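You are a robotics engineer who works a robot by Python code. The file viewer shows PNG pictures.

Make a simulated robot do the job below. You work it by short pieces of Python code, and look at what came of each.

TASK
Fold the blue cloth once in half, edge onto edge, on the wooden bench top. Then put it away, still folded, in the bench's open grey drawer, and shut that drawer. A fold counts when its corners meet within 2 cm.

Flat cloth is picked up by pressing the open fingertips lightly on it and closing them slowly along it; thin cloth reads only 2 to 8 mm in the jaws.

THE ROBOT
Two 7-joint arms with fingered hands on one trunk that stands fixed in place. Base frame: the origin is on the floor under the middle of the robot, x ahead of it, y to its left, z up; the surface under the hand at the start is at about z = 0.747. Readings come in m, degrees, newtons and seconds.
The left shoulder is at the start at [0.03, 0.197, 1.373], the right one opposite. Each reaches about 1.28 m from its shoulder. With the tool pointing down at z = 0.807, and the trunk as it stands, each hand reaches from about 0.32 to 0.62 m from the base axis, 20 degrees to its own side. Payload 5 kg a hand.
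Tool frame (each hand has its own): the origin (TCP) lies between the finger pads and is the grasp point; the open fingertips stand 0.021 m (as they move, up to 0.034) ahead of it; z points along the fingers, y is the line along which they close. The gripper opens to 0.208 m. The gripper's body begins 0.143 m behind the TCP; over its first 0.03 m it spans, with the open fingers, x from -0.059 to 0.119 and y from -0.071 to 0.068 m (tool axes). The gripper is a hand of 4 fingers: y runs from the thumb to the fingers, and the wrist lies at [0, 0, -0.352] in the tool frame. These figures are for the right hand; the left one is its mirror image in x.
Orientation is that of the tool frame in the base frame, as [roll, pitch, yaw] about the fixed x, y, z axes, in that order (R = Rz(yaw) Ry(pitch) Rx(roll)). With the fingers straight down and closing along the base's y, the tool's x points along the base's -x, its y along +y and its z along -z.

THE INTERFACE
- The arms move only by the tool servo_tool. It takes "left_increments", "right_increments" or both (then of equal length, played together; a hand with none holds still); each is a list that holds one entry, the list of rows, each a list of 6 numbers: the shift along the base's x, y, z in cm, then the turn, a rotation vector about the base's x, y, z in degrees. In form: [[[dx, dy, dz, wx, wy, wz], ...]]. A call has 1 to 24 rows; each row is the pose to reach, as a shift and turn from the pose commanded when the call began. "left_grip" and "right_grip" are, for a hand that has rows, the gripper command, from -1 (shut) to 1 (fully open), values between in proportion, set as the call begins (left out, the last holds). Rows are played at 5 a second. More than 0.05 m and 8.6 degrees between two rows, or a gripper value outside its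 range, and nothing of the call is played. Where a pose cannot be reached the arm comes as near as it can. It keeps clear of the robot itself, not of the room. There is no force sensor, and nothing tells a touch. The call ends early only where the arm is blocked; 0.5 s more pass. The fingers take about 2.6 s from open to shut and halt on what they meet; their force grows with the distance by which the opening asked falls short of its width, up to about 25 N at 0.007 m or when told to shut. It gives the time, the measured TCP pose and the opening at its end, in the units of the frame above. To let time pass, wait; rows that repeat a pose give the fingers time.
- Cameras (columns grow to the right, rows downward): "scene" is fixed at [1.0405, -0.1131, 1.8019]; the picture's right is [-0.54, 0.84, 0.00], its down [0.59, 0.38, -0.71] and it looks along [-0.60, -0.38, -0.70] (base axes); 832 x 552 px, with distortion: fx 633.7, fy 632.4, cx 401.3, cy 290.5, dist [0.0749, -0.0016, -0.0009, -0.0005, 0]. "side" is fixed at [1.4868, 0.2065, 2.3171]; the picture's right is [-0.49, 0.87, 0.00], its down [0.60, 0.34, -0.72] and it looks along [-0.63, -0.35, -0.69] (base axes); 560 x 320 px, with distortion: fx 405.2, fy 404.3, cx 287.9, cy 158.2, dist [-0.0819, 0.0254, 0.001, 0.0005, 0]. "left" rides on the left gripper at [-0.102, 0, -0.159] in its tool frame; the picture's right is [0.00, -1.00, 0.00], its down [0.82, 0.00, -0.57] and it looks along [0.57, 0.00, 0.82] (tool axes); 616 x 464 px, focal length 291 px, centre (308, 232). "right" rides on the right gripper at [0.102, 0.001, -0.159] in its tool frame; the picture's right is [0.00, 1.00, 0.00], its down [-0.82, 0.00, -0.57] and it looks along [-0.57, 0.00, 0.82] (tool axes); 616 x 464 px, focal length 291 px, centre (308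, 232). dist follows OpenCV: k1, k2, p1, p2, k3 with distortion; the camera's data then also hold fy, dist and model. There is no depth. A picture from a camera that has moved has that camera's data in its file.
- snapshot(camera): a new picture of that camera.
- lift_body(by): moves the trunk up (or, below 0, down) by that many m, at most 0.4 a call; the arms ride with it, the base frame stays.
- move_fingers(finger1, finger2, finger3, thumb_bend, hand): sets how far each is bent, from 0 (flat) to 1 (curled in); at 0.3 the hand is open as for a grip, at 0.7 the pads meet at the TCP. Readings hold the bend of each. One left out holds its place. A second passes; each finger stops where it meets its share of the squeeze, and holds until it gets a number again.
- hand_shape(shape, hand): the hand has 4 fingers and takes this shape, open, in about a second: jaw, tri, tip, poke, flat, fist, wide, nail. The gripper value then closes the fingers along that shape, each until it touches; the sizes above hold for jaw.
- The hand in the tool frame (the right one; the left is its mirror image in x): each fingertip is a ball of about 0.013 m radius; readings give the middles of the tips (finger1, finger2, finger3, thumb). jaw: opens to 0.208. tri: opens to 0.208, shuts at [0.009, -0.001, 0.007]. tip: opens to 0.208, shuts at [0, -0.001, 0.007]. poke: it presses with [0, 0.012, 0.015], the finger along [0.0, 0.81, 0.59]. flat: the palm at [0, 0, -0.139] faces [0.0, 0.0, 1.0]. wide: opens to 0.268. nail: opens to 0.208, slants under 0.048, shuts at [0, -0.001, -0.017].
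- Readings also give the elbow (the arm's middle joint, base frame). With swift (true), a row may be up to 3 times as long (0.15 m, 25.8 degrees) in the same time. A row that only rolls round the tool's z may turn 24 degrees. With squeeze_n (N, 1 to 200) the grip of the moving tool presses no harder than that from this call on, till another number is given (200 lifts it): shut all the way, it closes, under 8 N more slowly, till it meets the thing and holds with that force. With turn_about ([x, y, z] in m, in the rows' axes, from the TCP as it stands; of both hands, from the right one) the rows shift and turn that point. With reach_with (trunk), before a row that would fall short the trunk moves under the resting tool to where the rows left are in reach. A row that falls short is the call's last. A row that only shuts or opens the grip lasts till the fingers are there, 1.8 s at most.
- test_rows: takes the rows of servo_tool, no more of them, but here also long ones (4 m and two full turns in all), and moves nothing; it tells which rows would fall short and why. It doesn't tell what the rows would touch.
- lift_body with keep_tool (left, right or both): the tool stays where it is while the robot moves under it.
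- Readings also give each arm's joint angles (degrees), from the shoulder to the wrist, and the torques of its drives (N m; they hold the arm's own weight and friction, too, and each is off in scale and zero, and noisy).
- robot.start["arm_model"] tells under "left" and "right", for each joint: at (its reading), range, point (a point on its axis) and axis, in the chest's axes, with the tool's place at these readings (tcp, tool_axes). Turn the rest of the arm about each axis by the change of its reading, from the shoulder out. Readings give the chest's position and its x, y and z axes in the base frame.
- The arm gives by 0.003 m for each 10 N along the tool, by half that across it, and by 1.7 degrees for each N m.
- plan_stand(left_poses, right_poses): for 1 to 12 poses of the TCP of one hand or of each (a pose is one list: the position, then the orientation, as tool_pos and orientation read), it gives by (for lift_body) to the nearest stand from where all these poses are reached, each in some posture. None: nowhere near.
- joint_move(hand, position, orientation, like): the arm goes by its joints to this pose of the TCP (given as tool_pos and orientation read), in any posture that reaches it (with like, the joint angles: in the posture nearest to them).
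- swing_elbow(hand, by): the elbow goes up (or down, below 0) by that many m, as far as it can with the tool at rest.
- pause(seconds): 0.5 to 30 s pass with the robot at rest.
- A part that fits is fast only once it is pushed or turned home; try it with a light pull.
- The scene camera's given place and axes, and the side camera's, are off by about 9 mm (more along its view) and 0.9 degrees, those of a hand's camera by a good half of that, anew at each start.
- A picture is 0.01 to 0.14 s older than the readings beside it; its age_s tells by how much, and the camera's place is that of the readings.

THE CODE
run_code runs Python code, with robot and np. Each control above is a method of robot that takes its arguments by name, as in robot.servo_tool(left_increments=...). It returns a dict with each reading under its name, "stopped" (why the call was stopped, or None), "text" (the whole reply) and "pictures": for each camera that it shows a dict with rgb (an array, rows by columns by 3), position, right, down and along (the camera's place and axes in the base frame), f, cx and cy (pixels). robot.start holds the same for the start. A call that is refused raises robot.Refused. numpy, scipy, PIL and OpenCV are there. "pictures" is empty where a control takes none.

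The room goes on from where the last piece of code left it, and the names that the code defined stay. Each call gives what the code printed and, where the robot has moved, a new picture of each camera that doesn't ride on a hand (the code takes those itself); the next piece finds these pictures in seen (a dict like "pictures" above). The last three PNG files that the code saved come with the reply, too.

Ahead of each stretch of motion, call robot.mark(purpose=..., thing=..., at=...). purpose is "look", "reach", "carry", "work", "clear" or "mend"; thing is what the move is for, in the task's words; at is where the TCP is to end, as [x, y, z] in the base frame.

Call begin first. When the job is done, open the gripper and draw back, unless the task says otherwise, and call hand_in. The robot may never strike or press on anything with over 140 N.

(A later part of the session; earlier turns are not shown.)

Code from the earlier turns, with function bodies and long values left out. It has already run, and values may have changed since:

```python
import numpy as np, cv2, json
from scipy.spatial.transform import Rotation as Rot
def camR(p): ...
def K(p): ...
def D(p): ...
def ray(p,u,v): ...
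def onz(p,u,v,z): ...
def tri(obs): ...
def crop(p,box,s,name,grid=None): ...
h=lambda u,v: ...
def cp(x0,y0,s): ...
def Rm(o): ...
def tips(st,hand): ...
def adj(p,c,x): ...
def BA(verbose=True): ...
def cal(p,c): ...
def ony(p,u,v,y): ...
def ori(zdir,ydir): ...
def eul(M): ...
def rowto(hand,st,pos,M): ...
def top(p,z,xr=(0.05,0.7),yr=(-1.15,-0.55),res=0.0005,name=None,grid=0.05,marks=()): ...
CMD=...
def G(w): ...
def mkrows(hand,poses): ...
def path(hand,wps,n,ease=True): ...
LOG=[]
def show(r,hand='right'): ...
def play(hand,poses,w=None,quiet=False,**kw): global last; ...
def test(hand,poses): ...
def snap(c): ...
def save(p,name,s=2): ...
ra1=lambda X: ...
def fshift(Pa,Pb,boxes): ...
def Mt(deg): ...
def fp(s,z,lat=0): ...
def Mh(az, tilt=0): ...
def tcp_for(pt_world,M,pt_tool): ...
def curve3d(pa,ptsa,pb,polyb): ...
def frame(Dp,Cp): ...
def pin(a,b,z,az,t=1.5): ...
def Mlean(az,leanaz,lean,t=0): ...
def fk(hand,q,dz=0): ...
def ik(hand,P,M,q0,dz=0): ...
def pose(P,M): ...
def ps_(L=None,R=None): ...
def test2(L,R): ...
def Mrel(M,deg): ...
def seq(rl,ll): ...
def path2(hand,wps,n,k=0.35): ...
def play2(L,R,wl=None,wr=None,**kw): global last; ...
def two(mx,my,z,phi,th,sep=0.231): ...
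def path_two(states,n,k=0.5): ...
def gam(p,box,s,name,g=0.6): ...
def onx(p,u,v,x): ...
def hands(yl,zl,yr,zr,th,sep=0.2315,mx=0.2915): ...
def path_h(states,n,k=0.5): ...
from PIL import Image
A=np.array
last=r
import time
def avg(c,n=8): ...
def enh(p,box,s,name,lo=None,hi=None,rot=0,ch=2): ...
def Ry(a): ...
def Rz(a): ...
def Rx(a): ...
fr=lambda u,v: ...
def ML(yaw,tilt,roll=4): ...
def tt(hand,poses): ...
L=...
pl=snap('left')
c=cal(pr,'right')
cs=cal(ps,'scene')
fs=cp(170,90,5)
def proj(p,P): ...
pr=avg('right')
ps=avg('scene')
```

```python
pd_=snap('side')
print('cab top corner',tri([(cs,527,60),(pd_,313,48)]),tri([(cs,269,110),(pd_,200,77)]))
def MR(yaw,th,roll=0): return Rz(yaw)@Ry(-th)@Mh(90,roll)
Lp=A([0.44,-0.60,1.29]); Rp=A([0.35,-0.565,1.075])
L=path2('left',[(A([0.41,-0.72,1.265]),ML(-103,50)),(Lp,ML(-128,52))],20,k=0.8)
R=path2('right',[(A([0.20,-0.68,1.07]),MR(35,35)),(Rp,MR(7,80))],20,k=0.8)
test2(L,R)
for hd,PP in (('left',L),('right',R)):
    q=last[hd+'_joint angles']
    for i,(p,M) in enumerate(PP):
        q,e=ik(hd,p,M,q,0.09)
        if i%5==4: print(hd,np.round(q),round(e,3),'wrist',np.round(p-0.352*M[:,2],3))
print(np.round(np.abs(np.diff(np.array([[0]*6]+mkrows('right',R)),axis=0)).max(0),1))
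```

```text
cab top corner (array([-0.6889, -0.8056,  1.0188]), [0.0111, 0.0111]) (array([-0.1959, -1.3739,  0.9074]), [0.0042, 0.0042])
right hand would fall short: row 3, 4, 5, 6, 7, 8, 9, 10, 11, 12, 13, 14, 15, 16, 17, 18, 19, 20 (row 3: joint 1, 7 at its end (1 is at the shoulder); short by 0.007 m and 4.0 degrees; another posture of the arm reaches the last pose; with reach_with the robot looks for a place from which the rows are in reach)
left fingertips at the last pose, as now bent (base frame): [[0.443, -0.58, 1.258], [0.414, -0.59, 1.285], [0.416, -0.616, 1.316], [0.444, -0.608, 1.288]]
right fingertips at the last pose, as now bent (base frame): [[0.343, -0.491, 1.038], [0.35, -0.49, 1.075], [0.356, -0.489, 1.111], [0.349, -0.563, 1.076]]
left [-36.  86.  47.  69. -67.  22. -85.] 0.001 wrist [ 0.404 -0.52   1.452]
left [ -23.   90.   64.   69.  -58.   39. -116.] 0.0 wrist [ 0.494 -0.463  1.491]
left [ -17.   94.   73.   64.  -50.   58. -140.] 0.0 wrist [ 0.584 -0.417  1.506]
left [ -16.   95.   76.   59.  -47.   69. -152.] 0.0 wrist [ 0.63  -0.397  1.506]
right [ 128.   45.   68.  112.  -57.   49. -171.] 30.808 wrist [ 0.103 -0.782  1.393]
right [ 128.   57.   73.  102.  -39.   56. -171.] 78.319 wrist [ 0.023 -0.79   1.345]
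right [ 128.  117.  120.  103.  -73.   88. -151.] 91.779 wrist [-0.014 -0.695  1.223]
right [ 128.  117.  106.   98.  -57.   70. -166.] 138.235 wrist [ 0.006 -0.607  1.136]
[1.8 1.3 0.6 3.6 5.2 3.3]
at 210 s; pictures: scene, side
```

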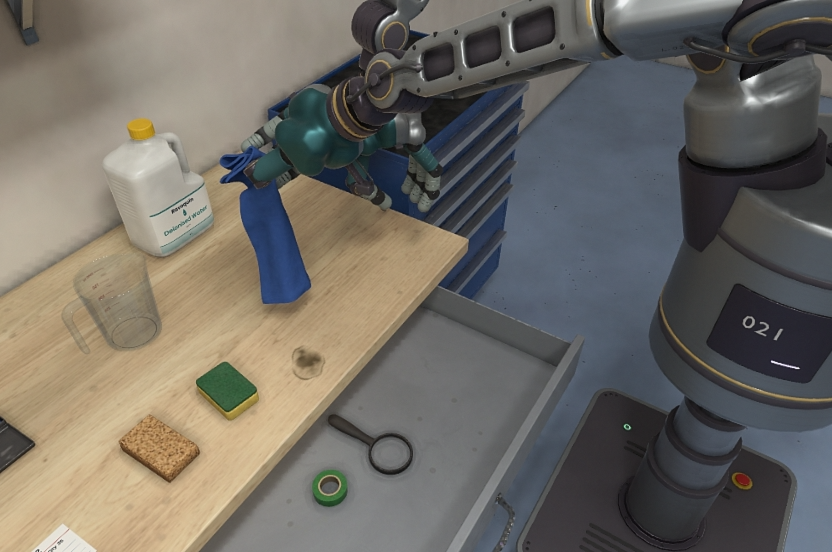

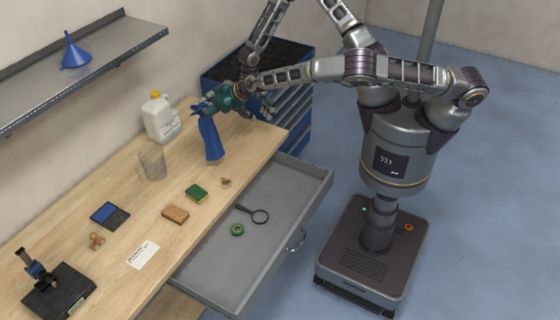

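```python
rng=np.random.default_rng(0)
def sols(hand,P,M,n=30):
    out=[]
    for _ in range(n):
        q0=np.array([rng.uniform(30,110),rng.uniform(0,80),rng.uniform(-40,60),rng.uniform(80,130),rng.uniform(-160,160),rng.uniform(-90,90),rng.uniform(-170,170)])
        q,e=ik(hand,A(P),M,q0,0.09)
        if e<0.3: out.append(np.round(q).astype(int))
    return sorted(out,key=lambda q:(np.sign(q[5]),q[4]))
for yaw,th in ((7,80),(-30,80),(7,55)):
    print(yaw,th)
    for q in sols('right',[0.40,-0.565,1.075],MR(yaw,th),16): print('  ',q)
```

```text
7 80
   [ 128   67   48  122 -120  -38  -90]
   [ 128   67   48  122 -120  -38  -90]
   [ 112   56   29  122 -104  -56 -100]
   [ 108   55   24  122 -101  -60 -101]
   [ 106   54   22  122 -100  -62 -101]
   [ 106   54   21  122 -100  -62 -101]
   [ 101   53   15  122  -97  -67 -102]
   [  79   52   -9  122  -89  -85 -103]
   [  73   53  -16  122  -86  -90 -103]
   [128  67  48 122  60  38  90]
   [128  67  48 122  60  38  90]
   [127  66  46 122  62  40  88]
   [ 99  52  14 122  83  68  78]
   [ 92  51   5 122  86  75  77]
   [ 75  52 -14 122  93  89  77]
-30 80
   [ 128   83   42  142  -59  -60 -158]
   [ 104   68   24  142  -57  -85 -142]
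   [  67   63   -9  142  -43 -114 -118]
   [  67   63   -9  142  -43 -114 -118]
   [123  79  39 142 120  66  26]
   [128  83  42 142 121  60  22]
   [105  68  24 142 123  85  38]
   [100  67  20 142 124  89  41]
7 55
   [128  52  58 132 -99 -12 -95]
   [ 93  34  16 132 -85 -44 -98]
   [ 86  33   8 132 -84 -48 -97]
   [ 82  33   3 132 -83 -50 -97]
   [128  52  58 132  81  12  85]
   [128  52  58 132  81  12  85]
   [128  52  58 132  81  12  85]
   [128  52  58 132  81  12  85]
   [127  51  57 132  83  13  84]
   [119  44  47 132  88  23  81]
   [106  37  30 132  93  35  82]
   [ 99  35  22 132  94  40  82]
   [ 98  35  21 132  94  41  82]
   [ 77  33  -3 132  97  53  84]
   [ 70  33 -11 132  98  57  85]
   [ 59  35 -23 132 100  64  86]
at 210 s; pictures: none, as the robot has not moved
```

```python
Lp=A([0.44,-0.60,1.29]); Rp=A([0.35,-0.565,1.075])
L=path2('left',[(A([0.41,-0.72,1.265]),ML(-103,50)),(Lp,ML(-128,52))],22,k=0.8); L=L+[L[-1]]*2
R=path2('right',[(A([0.155,-0.68,1.055]),MR(16,2)),(A([0.23,-0.61,1.07]),MR(7,34)),(Rp,MR(7,80))],24,k=0.25)
test2(L,R)
for hd,PP in (('right',R),):
    q=last[hd+'_joint angles']
    for i,(p,M) in enumerate(PP):
        q,e=ik(hd,p,M,q,0.09)
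        if i%3==2: print(hd,np.round(q),round(e,3),'wrist',np.round(p-0.352*M[:,2],3))
print(np.round(np.abs(np.diff(np.array([[0]*6]+mkrows('right',R)),axis=0)).max(0),1))
print(max(np.degrees(Rot.from_matrix(R[i+1][1]@R[i][1].T).magnitude()) for i in range(23)))
```

```text
right hand would fall short: row 13, 14, 15, 16, 17, 18, 19, 20, 21, 22, 23, 24 (row 13: joint 1, 7 at its end (1 is at the shoulder); short by 0.013 m and 5.0 degrees; another posture of the arm reaches the last pose; with reach_with the robot looks for a place from which the rows are in reach)
left fingertips at the last pose, as now bent (base frame): [[0.443, -0.58, 1.258], [0.414, -0.59, 1.285], [0.416, -0.616, 1.316], [0.444, -0.608, 1.288]]
right fingertips at the last pose, as now bent (base frame): [[0.343, -0.491, 1.038], [0.35, -0.49, 1.075], [0.356, -0.489, 1.111], [0.349, -0.563, 1.076]]
right [ 125.   35.   59.  119.  -66.   38. -155.] 0.0 wrist [ 0.141 -0.723  1.39 ]
right [ 124.   32.   58.  122.  -63.   35. -139.] 0.0 wrist [ 0.142 -0.705  1.399]
right [ 124.   29.   57.  125.  -60.   31. -129.] 0.0 wrist [ 0.143 -0.681  1.407]
right [ 128.   25.   53.  130.  -24.   15. -162.] 0.007 wrist [ 0.091 -0.655  1.402]
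right [ 128.   33.   55.  133.  -13.    7. -171.] 56.656 wrist [ 0.029 -0.632  1.354]
right [ 119.   34.   29.  132. -106.  -39.  -89.] 0.009 wrist [-0.001 -0.617  1.288]
right [ 121.   46.   30.  128. -108.  -47.  -94.] 0.0 wrist [-0.007 -0.607  1.211]
right [ 120.   57.   31.  122. -112.  -55.  -96.] 0.0 wrist [ 0.006 -0.607  1.136]
[1.6 1.4 0.3 4.1 6.2 6. ]
7.318815443773274
at 210 s; pictures: scene, side
```

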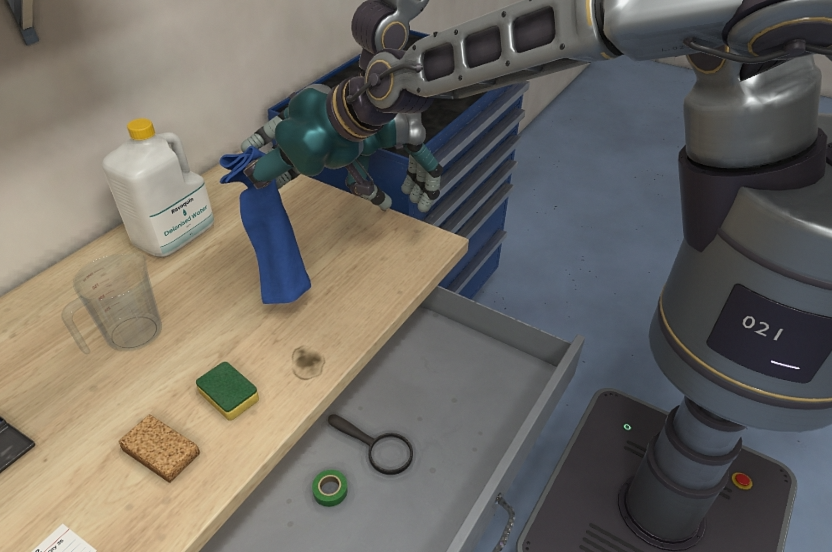

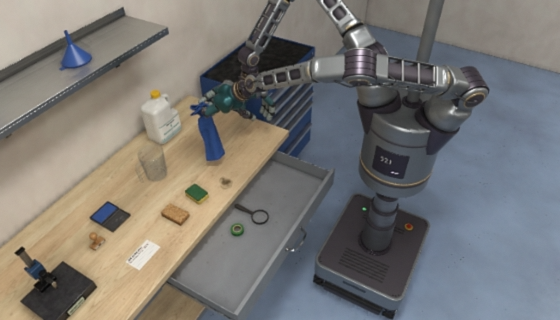

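```python
q0=np.array(last['right_joint angles'])
def jpath(hand,qa,qb,n,k=0.4,Pa=None,Pb=None):
    t=np.arange(1,n+1)/n; t=(1-k)*t+k*(3*t*t-2*t**3)
    out=[]
    pa,Ma,_=fk(hand,qa,0.09); pb,Mb,_=fk(hand,qb,0.09)
    for s in t:
        p,M,_=fk(hand,qa+(qb-qa)*s,0.09)
        if Pa is not None:
            p=p+(Pa[0]-pa)*(1-s); M=Rot.from_rotvec(Rot.from_matrix(Pa[1]@Ma.T).as_rotvec()*(1-s)).as_matrix()@M
        if Pb is not None:
            p=p+(Pb[0]-pb)*s; M=Rot.from_rotvec(Rot.from_matrix(Pb[1]@Mb.T).as_rotvec()*s).as_matrix()@M
        out.append((p,M))
    return out
for seed in ([112,56,29,122,-104,-56,-100],[95,52,8,122,-95,-72,-102],[125,62,40,122,-115,-45,-93]):
    qb,e=ik('right',Rp,MR(7,80),A(seed,float),0.09)
    R=jpath('right',q0,qb,20,Pa=CMD['right'],Pb=(Rp,MR(7,80)))
    print(np.round(qb),tt('right',R))
    print([ (np.round(p,2).tolist(),np.round(M[:,2],2).tolist()) for p,M in R[3::4]])
    ql=A([87.9,46.4,24.1,143.8,-126.2,24.2,-34.6])
    B_=jpath('right',qb,ql,12,Pa=(Rp,MR(7,80)),Pb=(A([0.181,-0.378,0.892]),Mh(90,13)))
    print('   back',tt('right',R[1::2]+B_))
    print([ (np.round(p,2).tolist(),np.round(M[:,2],2).tolist()) for p,M in B_[2::3]])
```

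```text
[ 116.   55.   26.  122. -109.  -60.  -98.] every row is in reach
[([0.19, -0.75, 0.99], [0.2, -0.07, -0.98]), ([0.25, -0.74, 0.97], [0.48, -0.11, -0.87]), ([0.32, -0.7, 0.98], [0.74, -0.06, -0.67]), ([0.35, -0.62, 1.03], [0.91, 0.04, -0.41]), ([0.35, -0.56, 1.08], [0.98, 0.12, -0.17])]
   back every row is in reach
[([0.36, -0.47, 1.01], [0.85, 0.32, -0.41]), ([0.31, -0.38, 0.94], [0.55, 0.47, -0.69]), ([0.23, -0.35, 0.9], [0.21, 0.4, -0.89]), ([0.18, -0.38, 0.89], [-0.0, 0.23, -0.97])]
[  98.   51.    6.  122. -100.  -75. -102.] every row is in reach
[([0.2, -0.75, 0.99], [0.21, -0.06, -0.97]), ([0.27, -0.73, 0.96], [0.5, -0.09, -0.86]), ([0.33, -0.68, 0.97], [0.76, -0.04, -0.65]), ([0.36, -0.61, 1.02], [0.92, 0.05, -0.39]), ([0.35, -0.56, 1.08], [0.98, 0.12, -0.17])]
   back every row is in reach
[([0.35, -0.46, 1.01], [0.85, 0.34, -0.41]), ([0.3, -0.36, 0.94], [0.54, 0.51, -0.68]), ([0.22, -0.34, 0.9], [0.19, 0.43, -0.88]), ([0.18, -0.38, 0.89], [-0.0, 0.23, -0.97])]
[ 127.   61.   39.  122. -118.  -49.  -92.] every row is in reach
[([0.18, -0.75, 1.0], [0.19, -0.08, -0.98]), ([0.24, -0.75, 0.97], [0.46, -0.12, -0.88]), ([0.31, -0.7, 0.99], [0.73, -0.08, -0.68]), ([0.34, -0.63, 1.03], [0.91, 0.03, -0.41]), ([0.35, -0.56, 1.08], [0.98, 0.12, -0.17])]
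   back every row is in reach
[([0.36, -0.47, 1.0], [0.86, 0.3, -0.42]), ([0.32, -0.38, 0.93], [0.56, 0.44, -0.7]), ([0.24, -0.36, 0.89], [0.22, 0.39, -0.9]), ([0.18, -0.38, 0.89], [-0.0, 0.23, -0.97])]
at 210 s; pictures: scene, side
```

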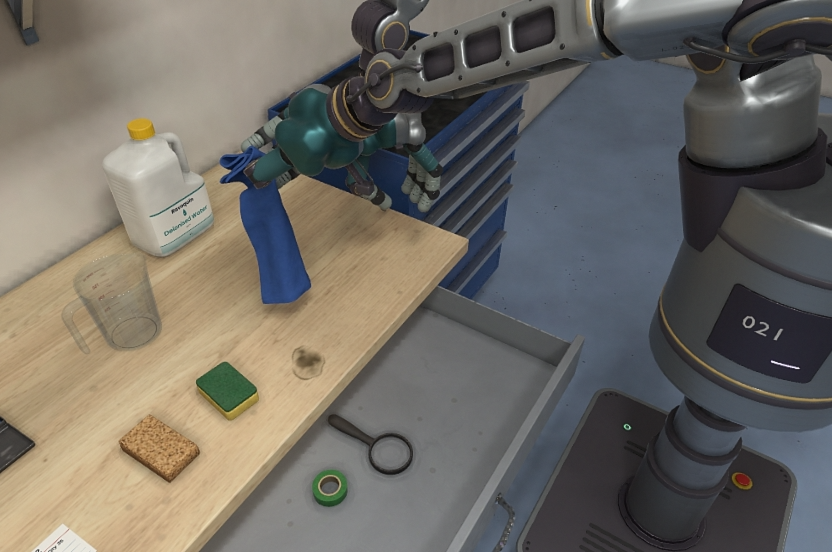

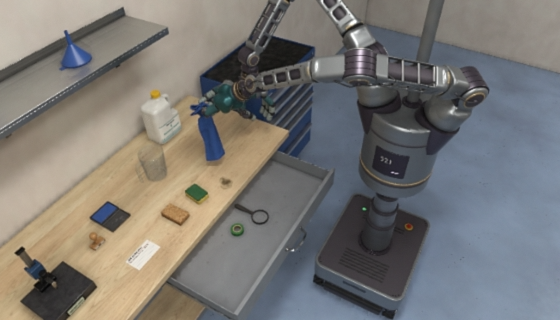

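```python
qb,e=ik('right',Rp,MR(7,80),A([112,56,29,122,-104,-56,-100.]),0.09)
R=jpath('right',q0,qb,22,k=0.8,Pa=CMD['right'],Pb=(Rp,MR(7,80)))
R=[(p+A([-0.025,0.0,0.035])*np.sin(np.pi*(i+1)/22)**2,M) for i,(p,M) in enumerate(R)]
L=path2('left',[(A([0.41,-0.72,1.265]),ML(-103,50)),(Lp,ML(-128,52))],18,k=0.9); L=L+[L[-1]]*4
txt=robot.test_rows(left_increments=[mkrows('left',L)],right_increments=[mkrows('right',R)])['text']; print(txt)
print(max(np.degrees(Rot.from_matrix(R[i+1][1]@R[i][1].T).magnitude()) for i in range(21)))
print([round(float(np.linalg.norm((l[0]+A([-0.01,0.045,0]))[:2]-r_[0][:2])),2) for l,r_ in zip(L,R)])
if txt.startswith('every row'):
    robot.mark(purpose='mend',thing='blue cloth',at=list(Rp))
    r=play2(L,R,wr=0.04)
    time.sleep(2.5)
    ps=avg('scene',4); pr=avg('right',4); pl=snap('left')
    Image.fromarray((255*(pr['rgb']/255.)**0.6).astype('uint8')).rotate(180).resize((1232,928),Image.BICUBIC).save('a.png')
    gam(ps,(230,130,470,380),4,'b.png',0.65)
```

```text
right hand would fall short: row 10, 11, 12, 13, 14, 15, 16, 17, 18, 19, 20, 21, 22 (row 10: joint 1, 7 at its end (1 is at the shoulder); short by 0.008 m and 3.0 degrees; another posture of the arm reaches the last pose; with reach_with the robot looks for a place from which the rows are in reach)
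left fingertips at the last pose, as now bent (base frame): [[0.443, -0.58, 1.258], [0.414, -0.59, 1.285], [0.416, -0.616, 1.316], [0.444, -0.608, 1.288]]
right fingertips at the last pose, as now bent (base frame): [[0.343, -0.491, 1.038], [0.35, -0.49, 1.075], [0.356, -0.489, 1.111], [0.349, -0.563, 1.076]]
6.493947509644831
[0.22, 0.22, 0.21, 0.21, 0.2, 0.2, 0.19, 0.19, 0.18, 0.18, 0.17, 0.16, 0.15, 0.14, 0.13, 0.12, 0.11, 0.1, 0.09, 0.08, 0.08, 0.08]
at 210 s; pictures: scene, side
```

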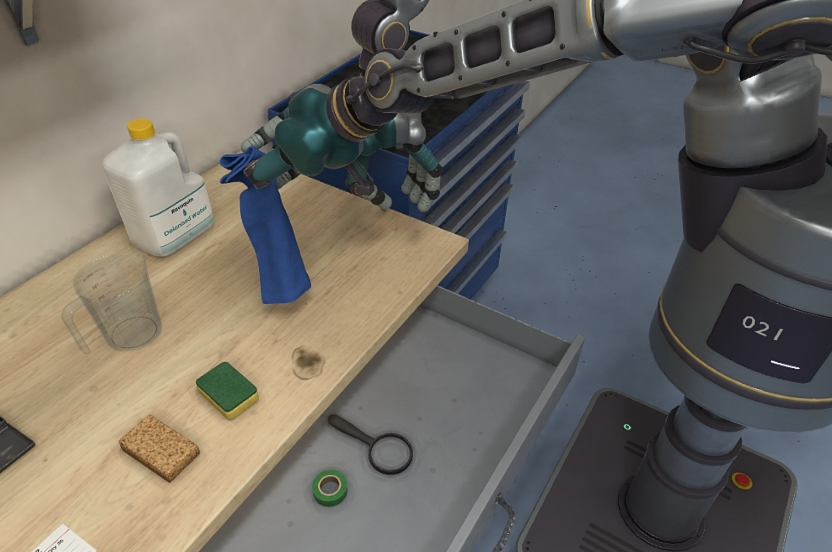

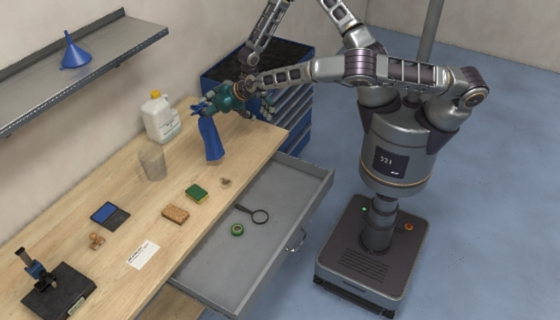

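```python
def mk(bump,roll,n=22):
    R=jpath('right',q0,qb,n,k=0.8,Pa=CMD['right'],Pb=(Rp,MR(7,80)))
    return [(p+A(bump)*np.sin(np.pi*(i+1)/n)**2, Rx(roll*np.sin(np.pi*(i+1)/n)**2)@M) for i,(p,M) in enumerate(R)]
for bump in ([0,0,0.0],[0,0,0.02],[0,-0.02,0.03],[0.01,0,0.03]):
    print(bump,[ (roll,tt('right',mk(bump,roll))[:5]) for roll in (-12,-9,-6,-3,0,3,6)])
```

```text
[0, 0, 0.0] [(-12, 'right'), (-9, 'right'), (-6, 'right'), (-3, 'right'), (0, 'every'), (3, 'right'), (6, 'right')]
[0, 0, 0.02] [(-12, 'right'), (-9, 'right'), (-6, 'right'), (-3, 'right'), (0, 'right'), (3, 'right'), (6, 'right')]
[0, -0.02, 0.03] [(-12, 'right'), (-9, 'right'), (-6, 'right'), (-3, 'every'), (0, 'right'), (3, 'right'), (6, 'right')]
[0.01, 0, 0.03] [(-12, 'right'), (-9, 'right'), (-6, 'right'), (-3, 'right'), (0, 'right'), (3, 'right'), (6, 'right')]
at 210 s; pictures: scene, side
```

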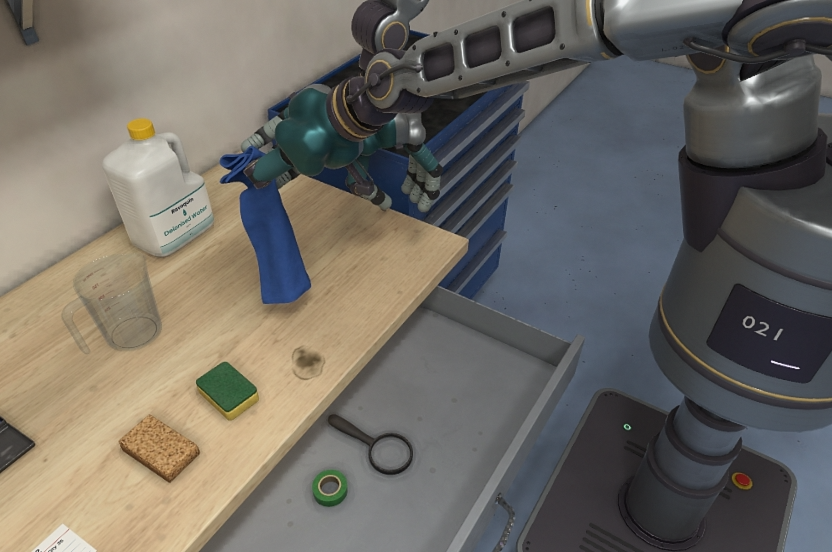

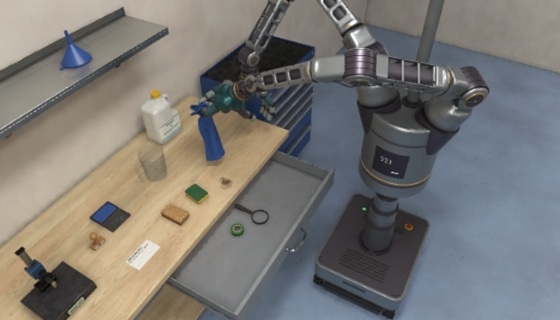

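```python
L=path2('left',[(A([0.41,-0.72,1.265]),ML(-103,50)),(Lp,ML(-128,52))],16,k=0.9)
R=path2('right',[(A([0.15,-0.72,1.04]),Mh(125,0))],16,k=0.9)
txt=robot.test_rows(left_increments=[mkrows('left',L)],right_increments=[mkrows('right',R)])['text']; print(txt[:100])
assert txt.startswith('every row')
robot.mark(purpose='mend',thing='blue cloth',at=list(Rp))
r=play2(L,R,wr=0.04)
r=robot.joint_move(hand='right',position=list(Rp),orientation=list(map(float,eul(MR(7,80)))),like=[105.,53.,16.,122.,-103.,-68.,-101.]); last=r; LOG.append(r)
CMD['right']=[Rp.copy(),MR(7,80)]; show(r,'right')
time.sleep(2.0)
ps=avg('scene',4); pr=avg('right',4); pl=snap('left')
Image.fromarray((255*(pr['rgb']/255.)**0.6).astype('uint8')).rotate(180).resize((1232,928),Image.BICUBIC).save('a.png')
gam(ps,(230,130,470,380),4,'b.png',0.65)
```

```text
every row is in reach
left fingertips at the last pose, as now bent (base frame): [[0.443, -0.58, 1.
t 214.2 stopped None pos [0.439, -0.6012, 1.2889] cmd [ 0.44 -0.6   1.29] ori [176.2, -52.1, -128.1] w 0.0002
  tips [[-0.0372, 0.0088, 0.0054], [-0.0001, 0.0241, 0.0117], [0.0367, 0.007, 0.0052], [-0.0002, -0.0091, 0.0029]] bend [0.72, 0.65, 0.72, 0.71] tipz [1.2566 1.2826 1.315  1.2866]
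  q [-14.9, 94.8, 76.3, 60.8, -46.8, 67.7, -151.2] tau [-13.09, -45.23, 23.63, -0.73, 3.26, -1.71, 0.31] elbow [0.4767, 0.0274, 1.4724] chest [0.0036, -0.0064, 1.4619]
t 214.2 stopped None pos [0.1493, -0.7177, 1.0412] cmd [ 0.15 -0.72  1.04] ori [179.7, 0.2, -145.0] w 0.0398
  tips [[0.0367, 0.0334, 0.0078], [-0.0006, 0.0323, 0.0085], [-0.0368, 0.0331, 0.0089], [-0.0004, -0.0357, 0.0066]] bend [0.62, 0.62, 0.62, 0.62] tipz [1.0334 1.0329 1.0326 1.0344]
  q [122.0, 31.8, 55.5, 120.4, -62.1, 35.1, -149.4] tau [0.03, -36.6, 12.64, -6.49, 0.25, 0.33, -0.02] elbow [-0.0847, -0.5689, 1.7461] chest [0.0036, -0.0064, 1.4619]
t 218.3 stopped None pos [0.3498, -0.566, 1.0746] cmd [ 0.35  -0.565  1.075] ori [178.3, 79.9, -174.9] w 0.0398
  tips [[0.0367, 0.0334, 0.0078], [-0.0006, 0.0323, 0.0085], [-0.0368, 0.0331, 0.0089], [-0.0004, -0.0357, 0.0066]] bend [0.62, 0.62, 0.62, 0.62] tipz [1.0373 1.0739 1.1094 1.0737]
  q [105.1, 51.9, 13.4, 122.5, -102.7, -69.2, -101.7] tau [0.93, -40.18, 8.44, 5.95, -0.96, -5.02, 0.13] elbow [-0.0641, -0.6524, 1.5759] chest [0.0037, -0.0063, 1.4621]
at 219 s; pictures: scene, side, a.png, b.png
```

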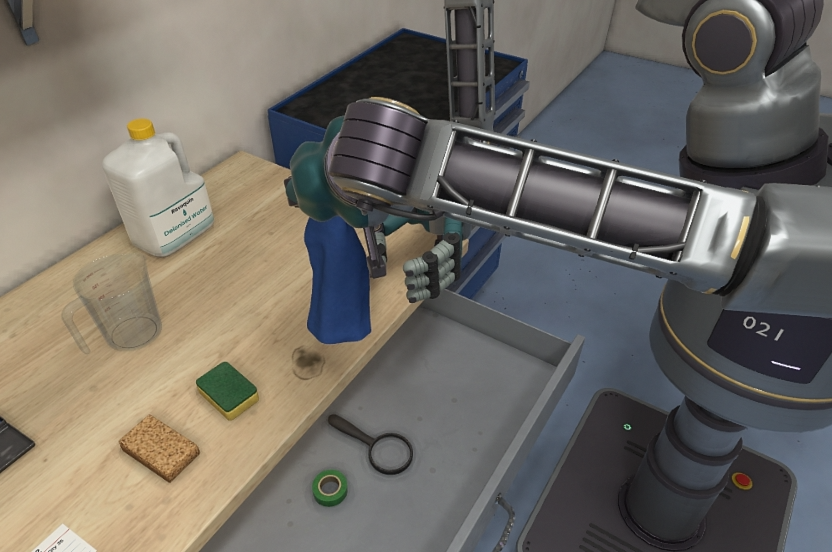

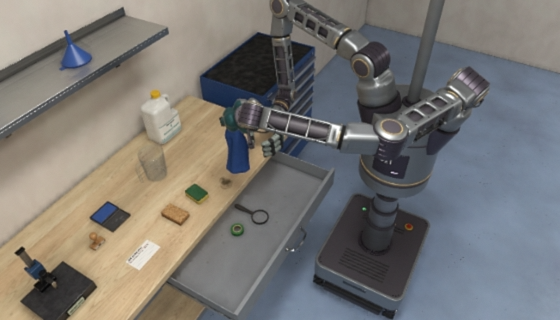

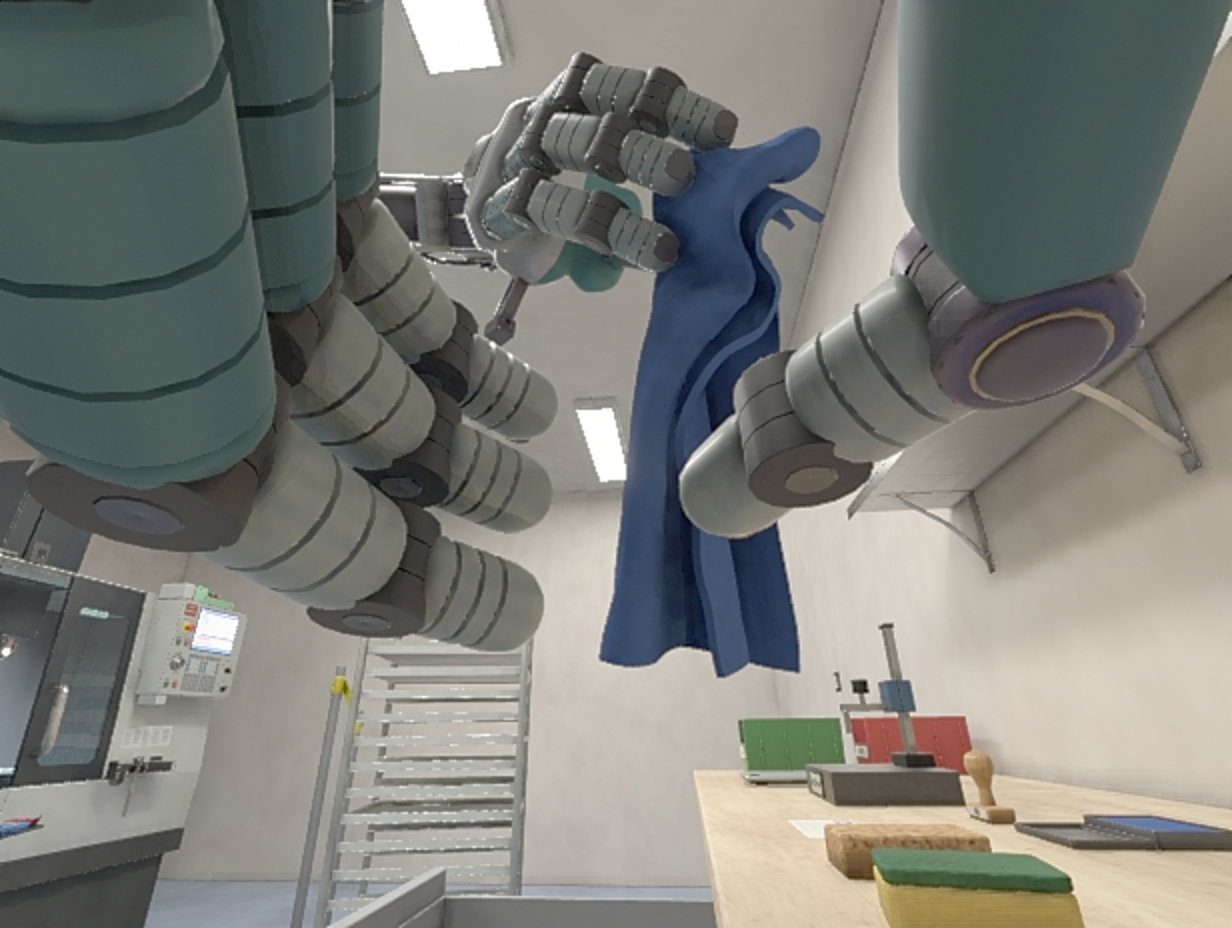

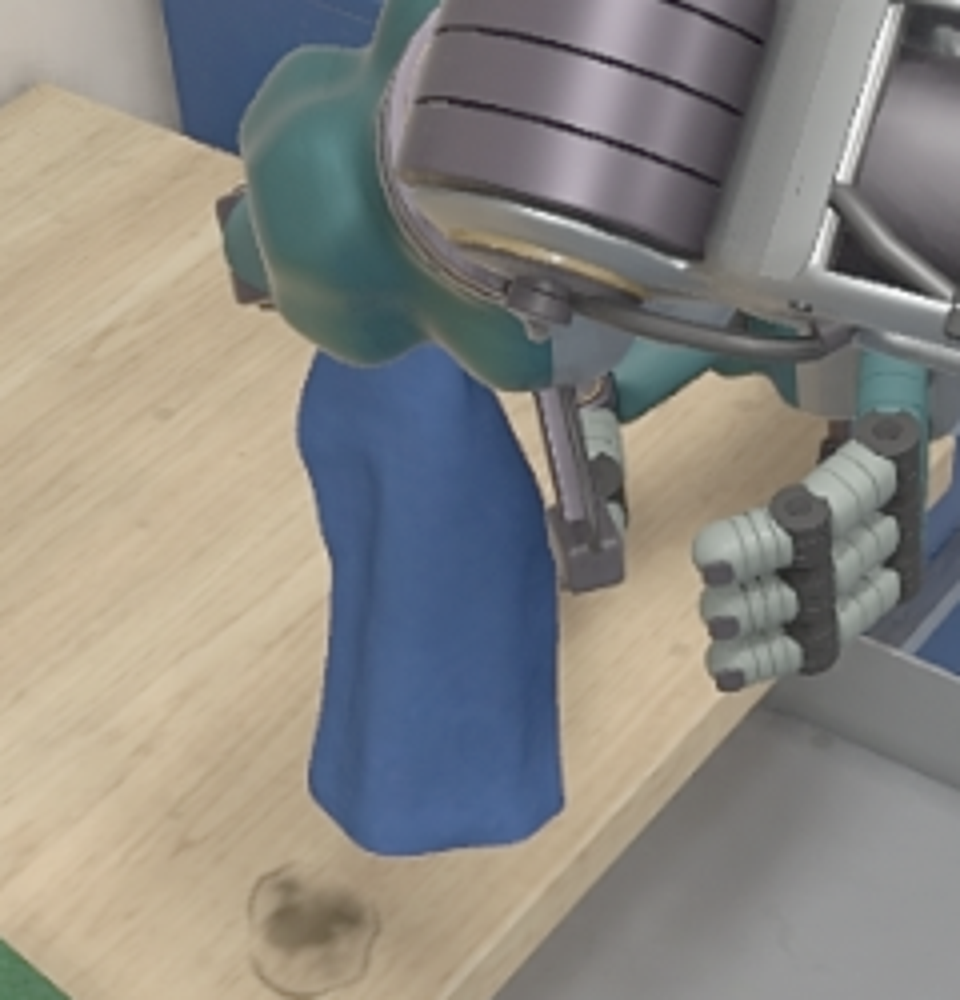

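```python
pr=avg('right',6); ps=avg('scene',6); pl=avg('left',4)
enh(pr,(200,110,335,310),6,'a.png',rot=180)
enh(ps,(295,205,385,355),7,'b.png')
gam(pl,(150,0,480,330),3,'c.png',0.5)
c=cal(pr,'right'); cs=cal(ps,'scene')
fr=lambda u,v:(616-(u+.5)/2-.5,464-(v+.5)/2-.5); fs=cp(230,130,4)
print('B',tri([(c,*fr(798,670)),(cs,*fs(310,790))]))
print('keel',tri([(c,*fr(600,658)),(cs,*fs(563,800))]),tri([(c,*fr(600,658)),(cs,*fs(520,845))]))
for x in (0.42,0.435,0.45,0.465):
    print(x,[onx(c,*fr(*a),x)[1:] for a in ((640,666),(660,600),(668,500),(720,678),(698,580))])
print(c['position'])
```

```text
B (array([ 0.5079, -0.6415,  1.0347]), [0.0001, 0.0001])
keel (array([ 0.4576, -0.5475,  1.0373]), [0.001, 0.001]) (array([ 0.4908, -0.5442,  1.0414]), [0.0021, 0.0021])
0.42 [array([-0.5669,  1.0295]), array([-0.5755,  1.0542]), array([-0.5806,  1.0962]), array([-0.5965,  1.0248]), array([-0.5909,  1.0616])]
0.435 [array([-0.5659,  1.031 ]), array([-0.575 ,  1.0572]), array([-0.5805,  1.102 ]), array([-0.5975,  1.0259]), array([-0.5915,  1.0651])]
0.45 [array([-0.5649,  1.0324]), array([-0.5746,  1.0602]), array([-0.5804,  1.1077]), array([-0.5984,  1.0271]), array([-0.592 ,  1.0686])]
0.465 [array([-0.564 ,  1.0338]), array([-0.5742,  1.0632]), array([-0.5803,  1.1135]), array([-0.5993,  1.0282]), array([-0.5926,  1.0721])]
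[ 0.1876 -0.5821  1.0073]
at 219 s; pictures: a.png, b.png, c.png
```

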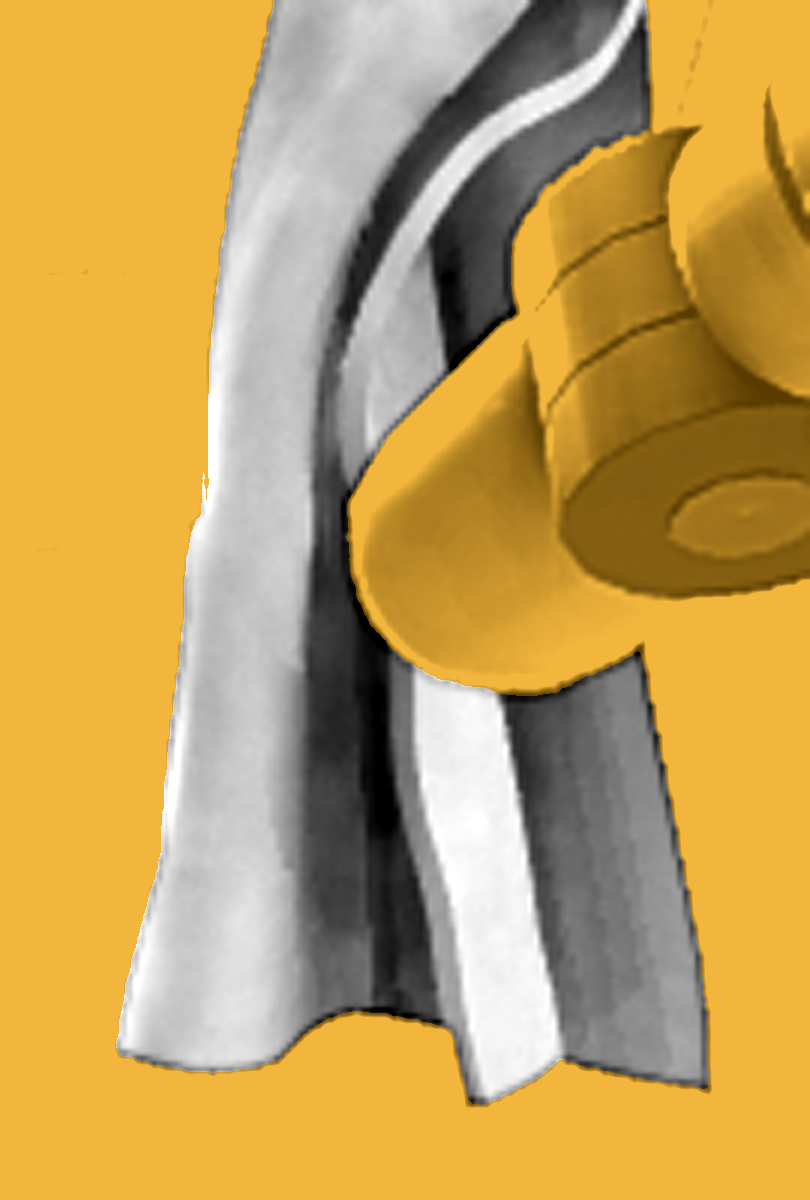

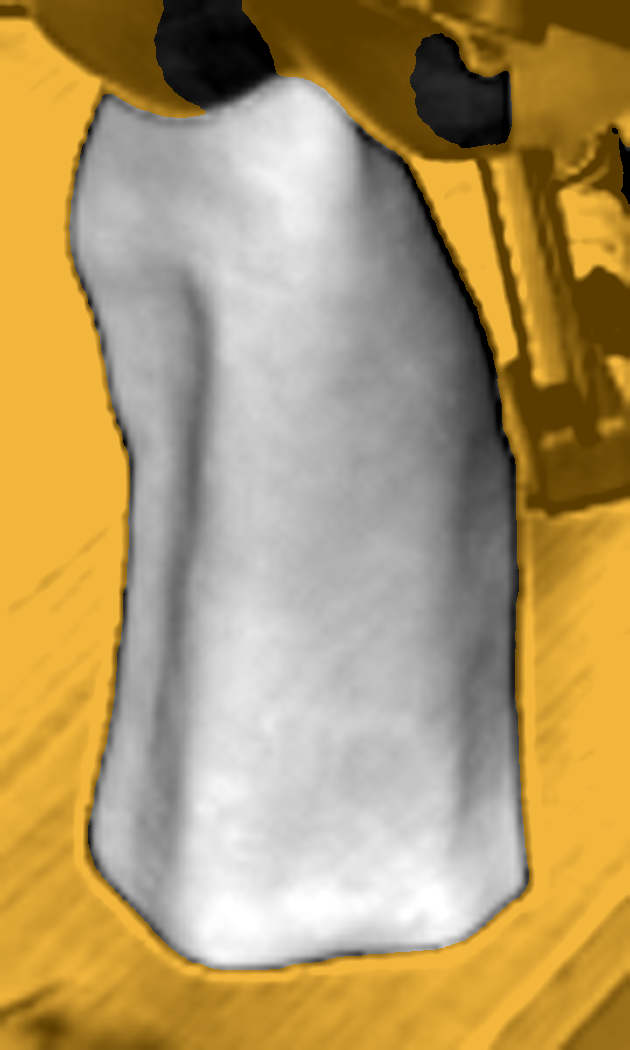

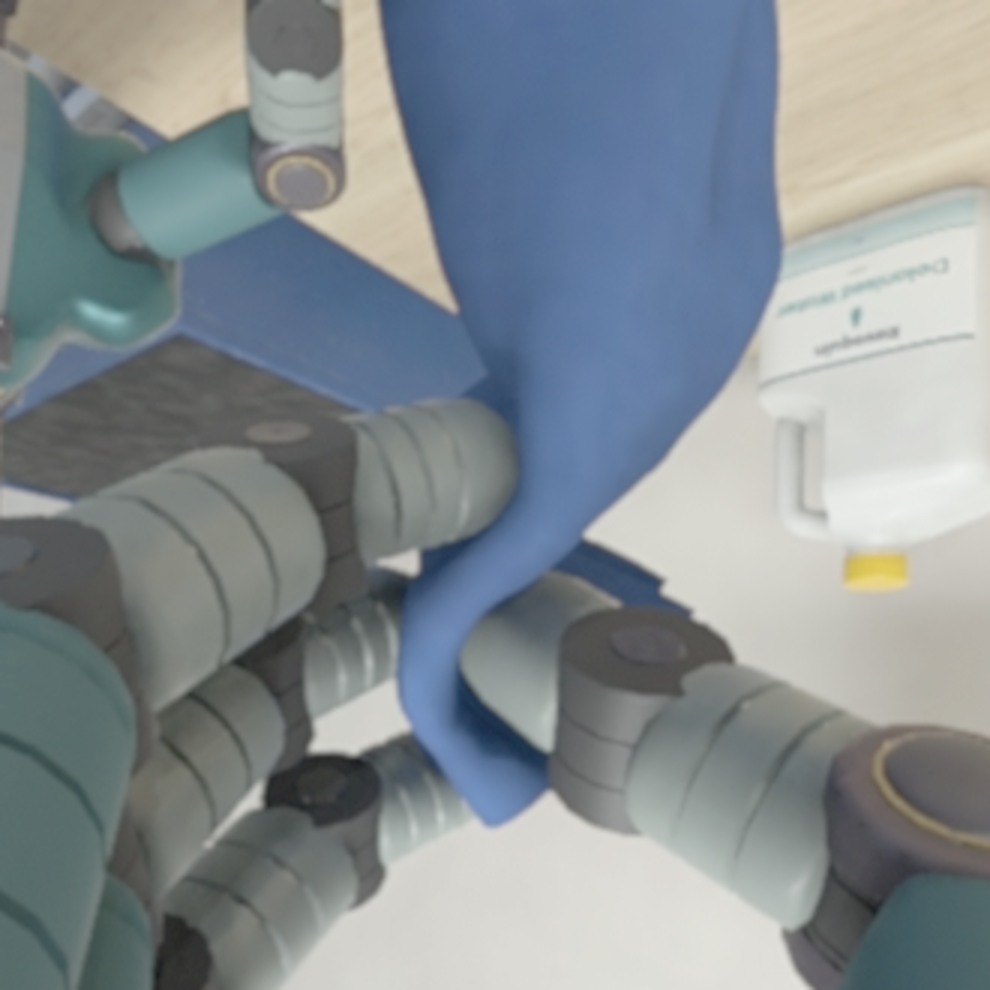

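```python
M=MR(7,80)
R=path2('right',[(A([0.405,-0.5525,1.058]),M),(A([0.455,-0.5505,1.0565]),M)],10,k=0.9)
print(tt('right',R))
robot.mark(purpose='mend',thing='blue cloth',at=[0.455,-0.5505,1.0565])
r=play('right',R)
time.sleep(1.5)
ps=avg('scene',4); pr=avg('right',4); pl=snap('left')
Image.fromarray((255*(pr['rgb']/255.)**0.6).astype('uint8')).crop((170,90,400,330)).rotate(180).resize((1150,1200),Image.BICUBIC).save('a.png')
gam(ps,(280,200,430,370),6,'b.png',0.65)
```

```text
every row is in reach
t 221.3 stopped None pos [0.4555, -0.5507, 1.0563] cmd [ 0.455  -0.5505  1.0565] ori [178.3, 79.9, -174.8] w 0.0398
  tips [[0.0367, 0.0334, 0.0078], [-0.0006, 0.0323, 0.0085], [-0.0368, 0.0331, 0.0089], [-0.0004, -0.0357, 0.0066]] bend [0.62, 0.62, 0.62, 0.62] tipz [1.019  1.0556 1.0911 1.0554]
  q [97.9, 55.8, 19.0, 121.7, -92.1, -62.8, -105.7] tau [-1.93, -40.52, 11.46, 6.44, -1.08, -4.86, 0.15] elbow [-0.0151, -0.6692, 1.54] chest [0.0039, -0.0046, 1.461]
at 222 s; pictures: scene, side, a.png, b.png
```

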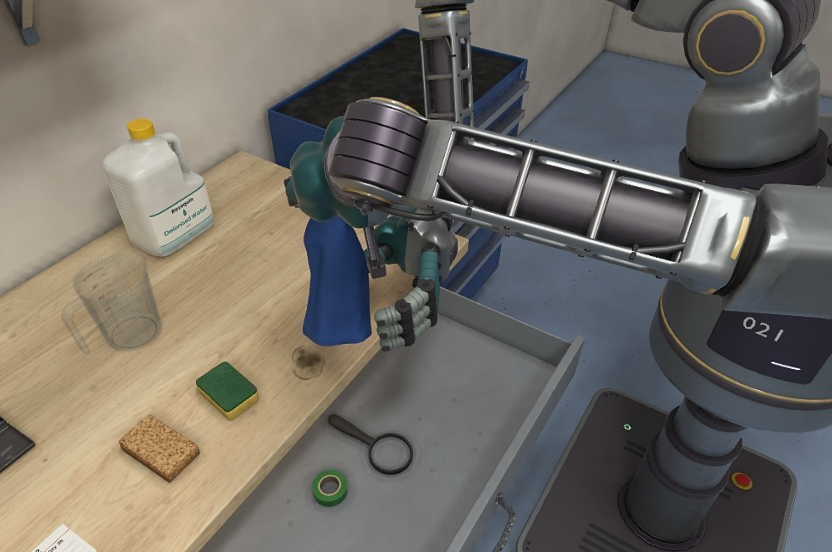

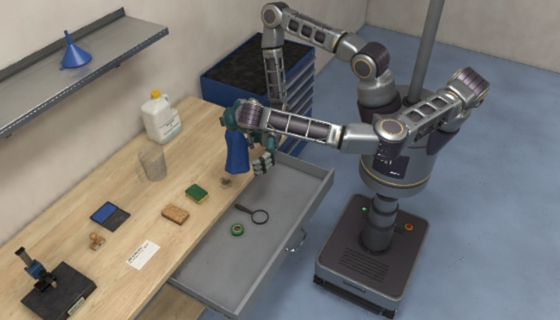

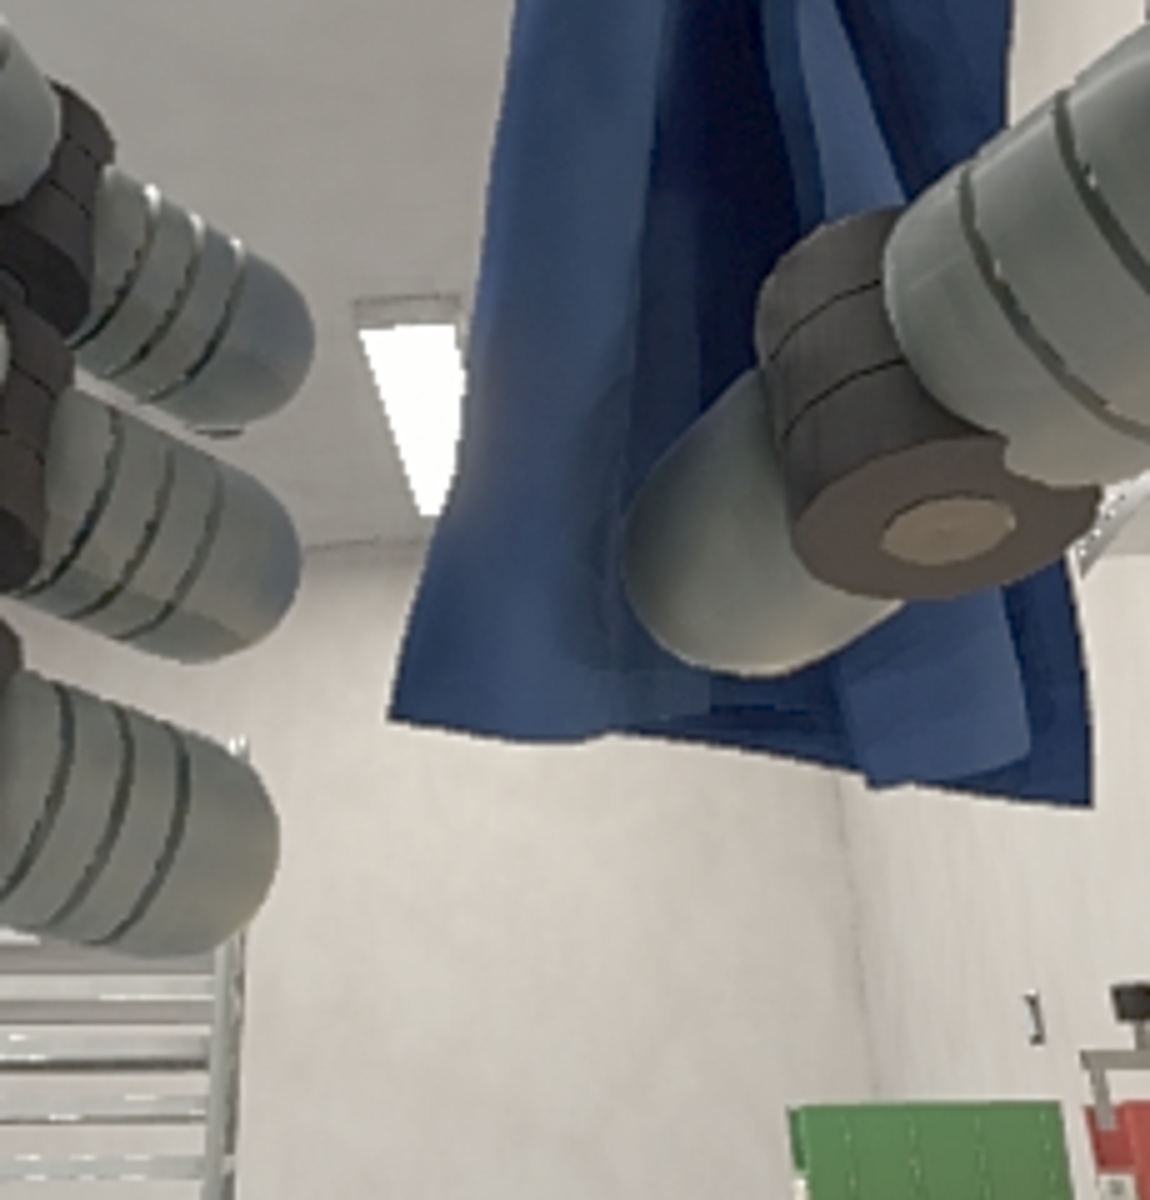

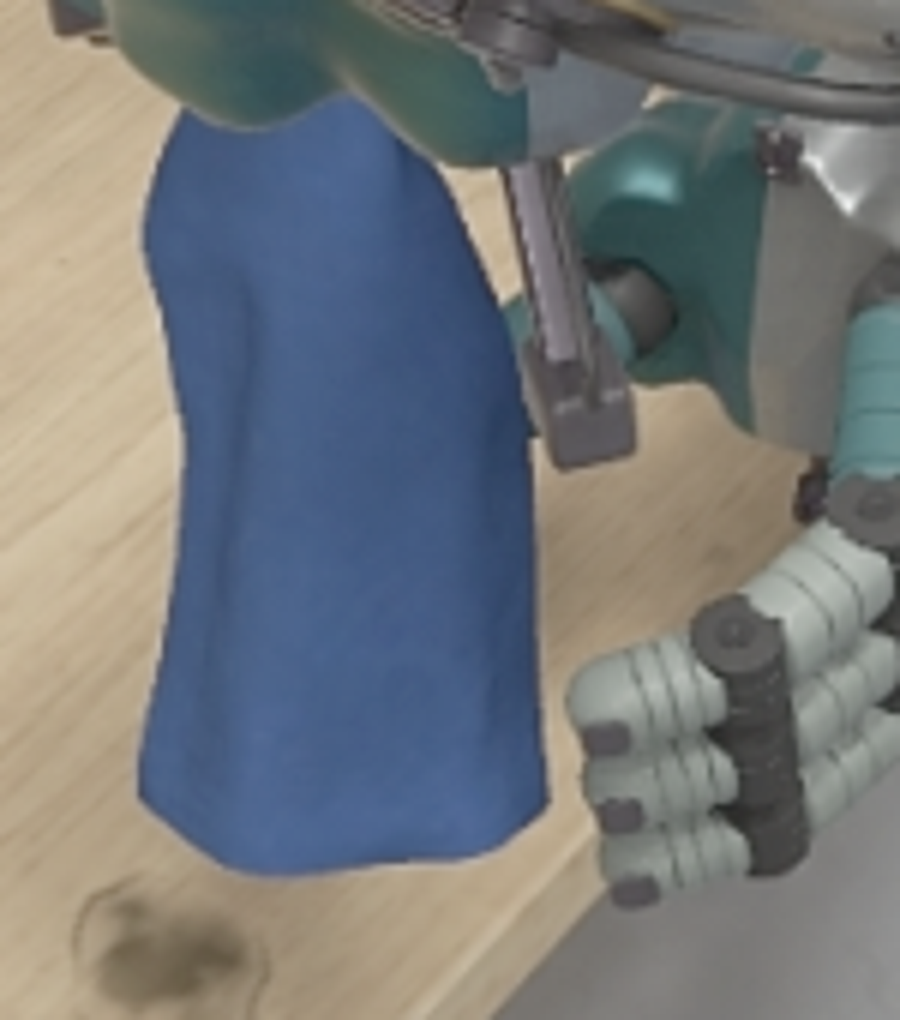

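```python
c_old=c; fr_old=fr
c=cal(pr,'right'); cs=cal(ps,'scene')
fr=lambda u,v:(400-(u+.5)/5-.5,330-(v+.5)/5-.5); fs=cp(280,200,6)
print('left corner',tri([(c,*fr(390,718)),(cs,*fs(548,798))]),tri([(c,*fr(390,718)),(cs,*fs(490,852))]))
print('B',tri([(c,*fr(1092,805)),(cs,*fs(140,795))]))
for z in (1.028,1.032,1.036,1.04):
    print(z,[onz(c,*fr(*a),z)[:2] for a in ((390,718),(540,742),(610,732),(710,712),(870,787),(1028,752))])
print(tips(last,'right'), c['position'])
enh(pr,(170,150,350,260),7,'a.png',rot=180)
```

```text
left corner (array([ 0.4624, -0.5434,  1.037 ]), [0.0007, 0.0007]) (array([ 0.4942, -0.539 ,  1.0464]), [0.0014, 0.0014])
B (array([ 0.5201, -0.6407,  1.035 ]), [0.0006, 0.0006])
1.028 [array([ 0.4321, -0.5474]), array([ 0.4435, -0.5618]), array([ 0.4405, -0.5693]), array([ 0.4344, -0.5793]), array([ 0.4701, -0.6001]), array([ 0.4555, -0.6151])]
1.032 [array([ 0.4461, -0.5453]), array([ 0.4586, -0.5611]), array([ 0.4554, -0.5693]), array([ 0.4487, -0.5803]), array([ 0.4879, -0.6032]), array([ 0.4719, -0.6196])]
1.036 [array([ 0.4601, -0.5431]), array([ 0.4738, -0.5604]), array([ 0.4702, -0.5693]), array([ 0.4629, -0.5813]), array([ 0.5057, -0.6063]), array([ 0.4882, -0.6242])]
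1.04 [array([ 0.4741, -0.541 ]), array([ 0.4889, -0.5597]), array([ 0.4851, -0.5693]), array([ 0.4771, -0.5823]), array([ 0.5235, -0.6094]), array([ 0.5045, -0.6288])]
[[ 0.4527 -0.5172  1.019 ]
 [ 0.46   -0.5176  1.0556]
 [ 0.4667 -0.5162  1.0911]
 [ 0.4663 -0.5854  1.0554]] [ 0.2916 -0.569   0.9879]
at 222 s; pictures: a.png
```

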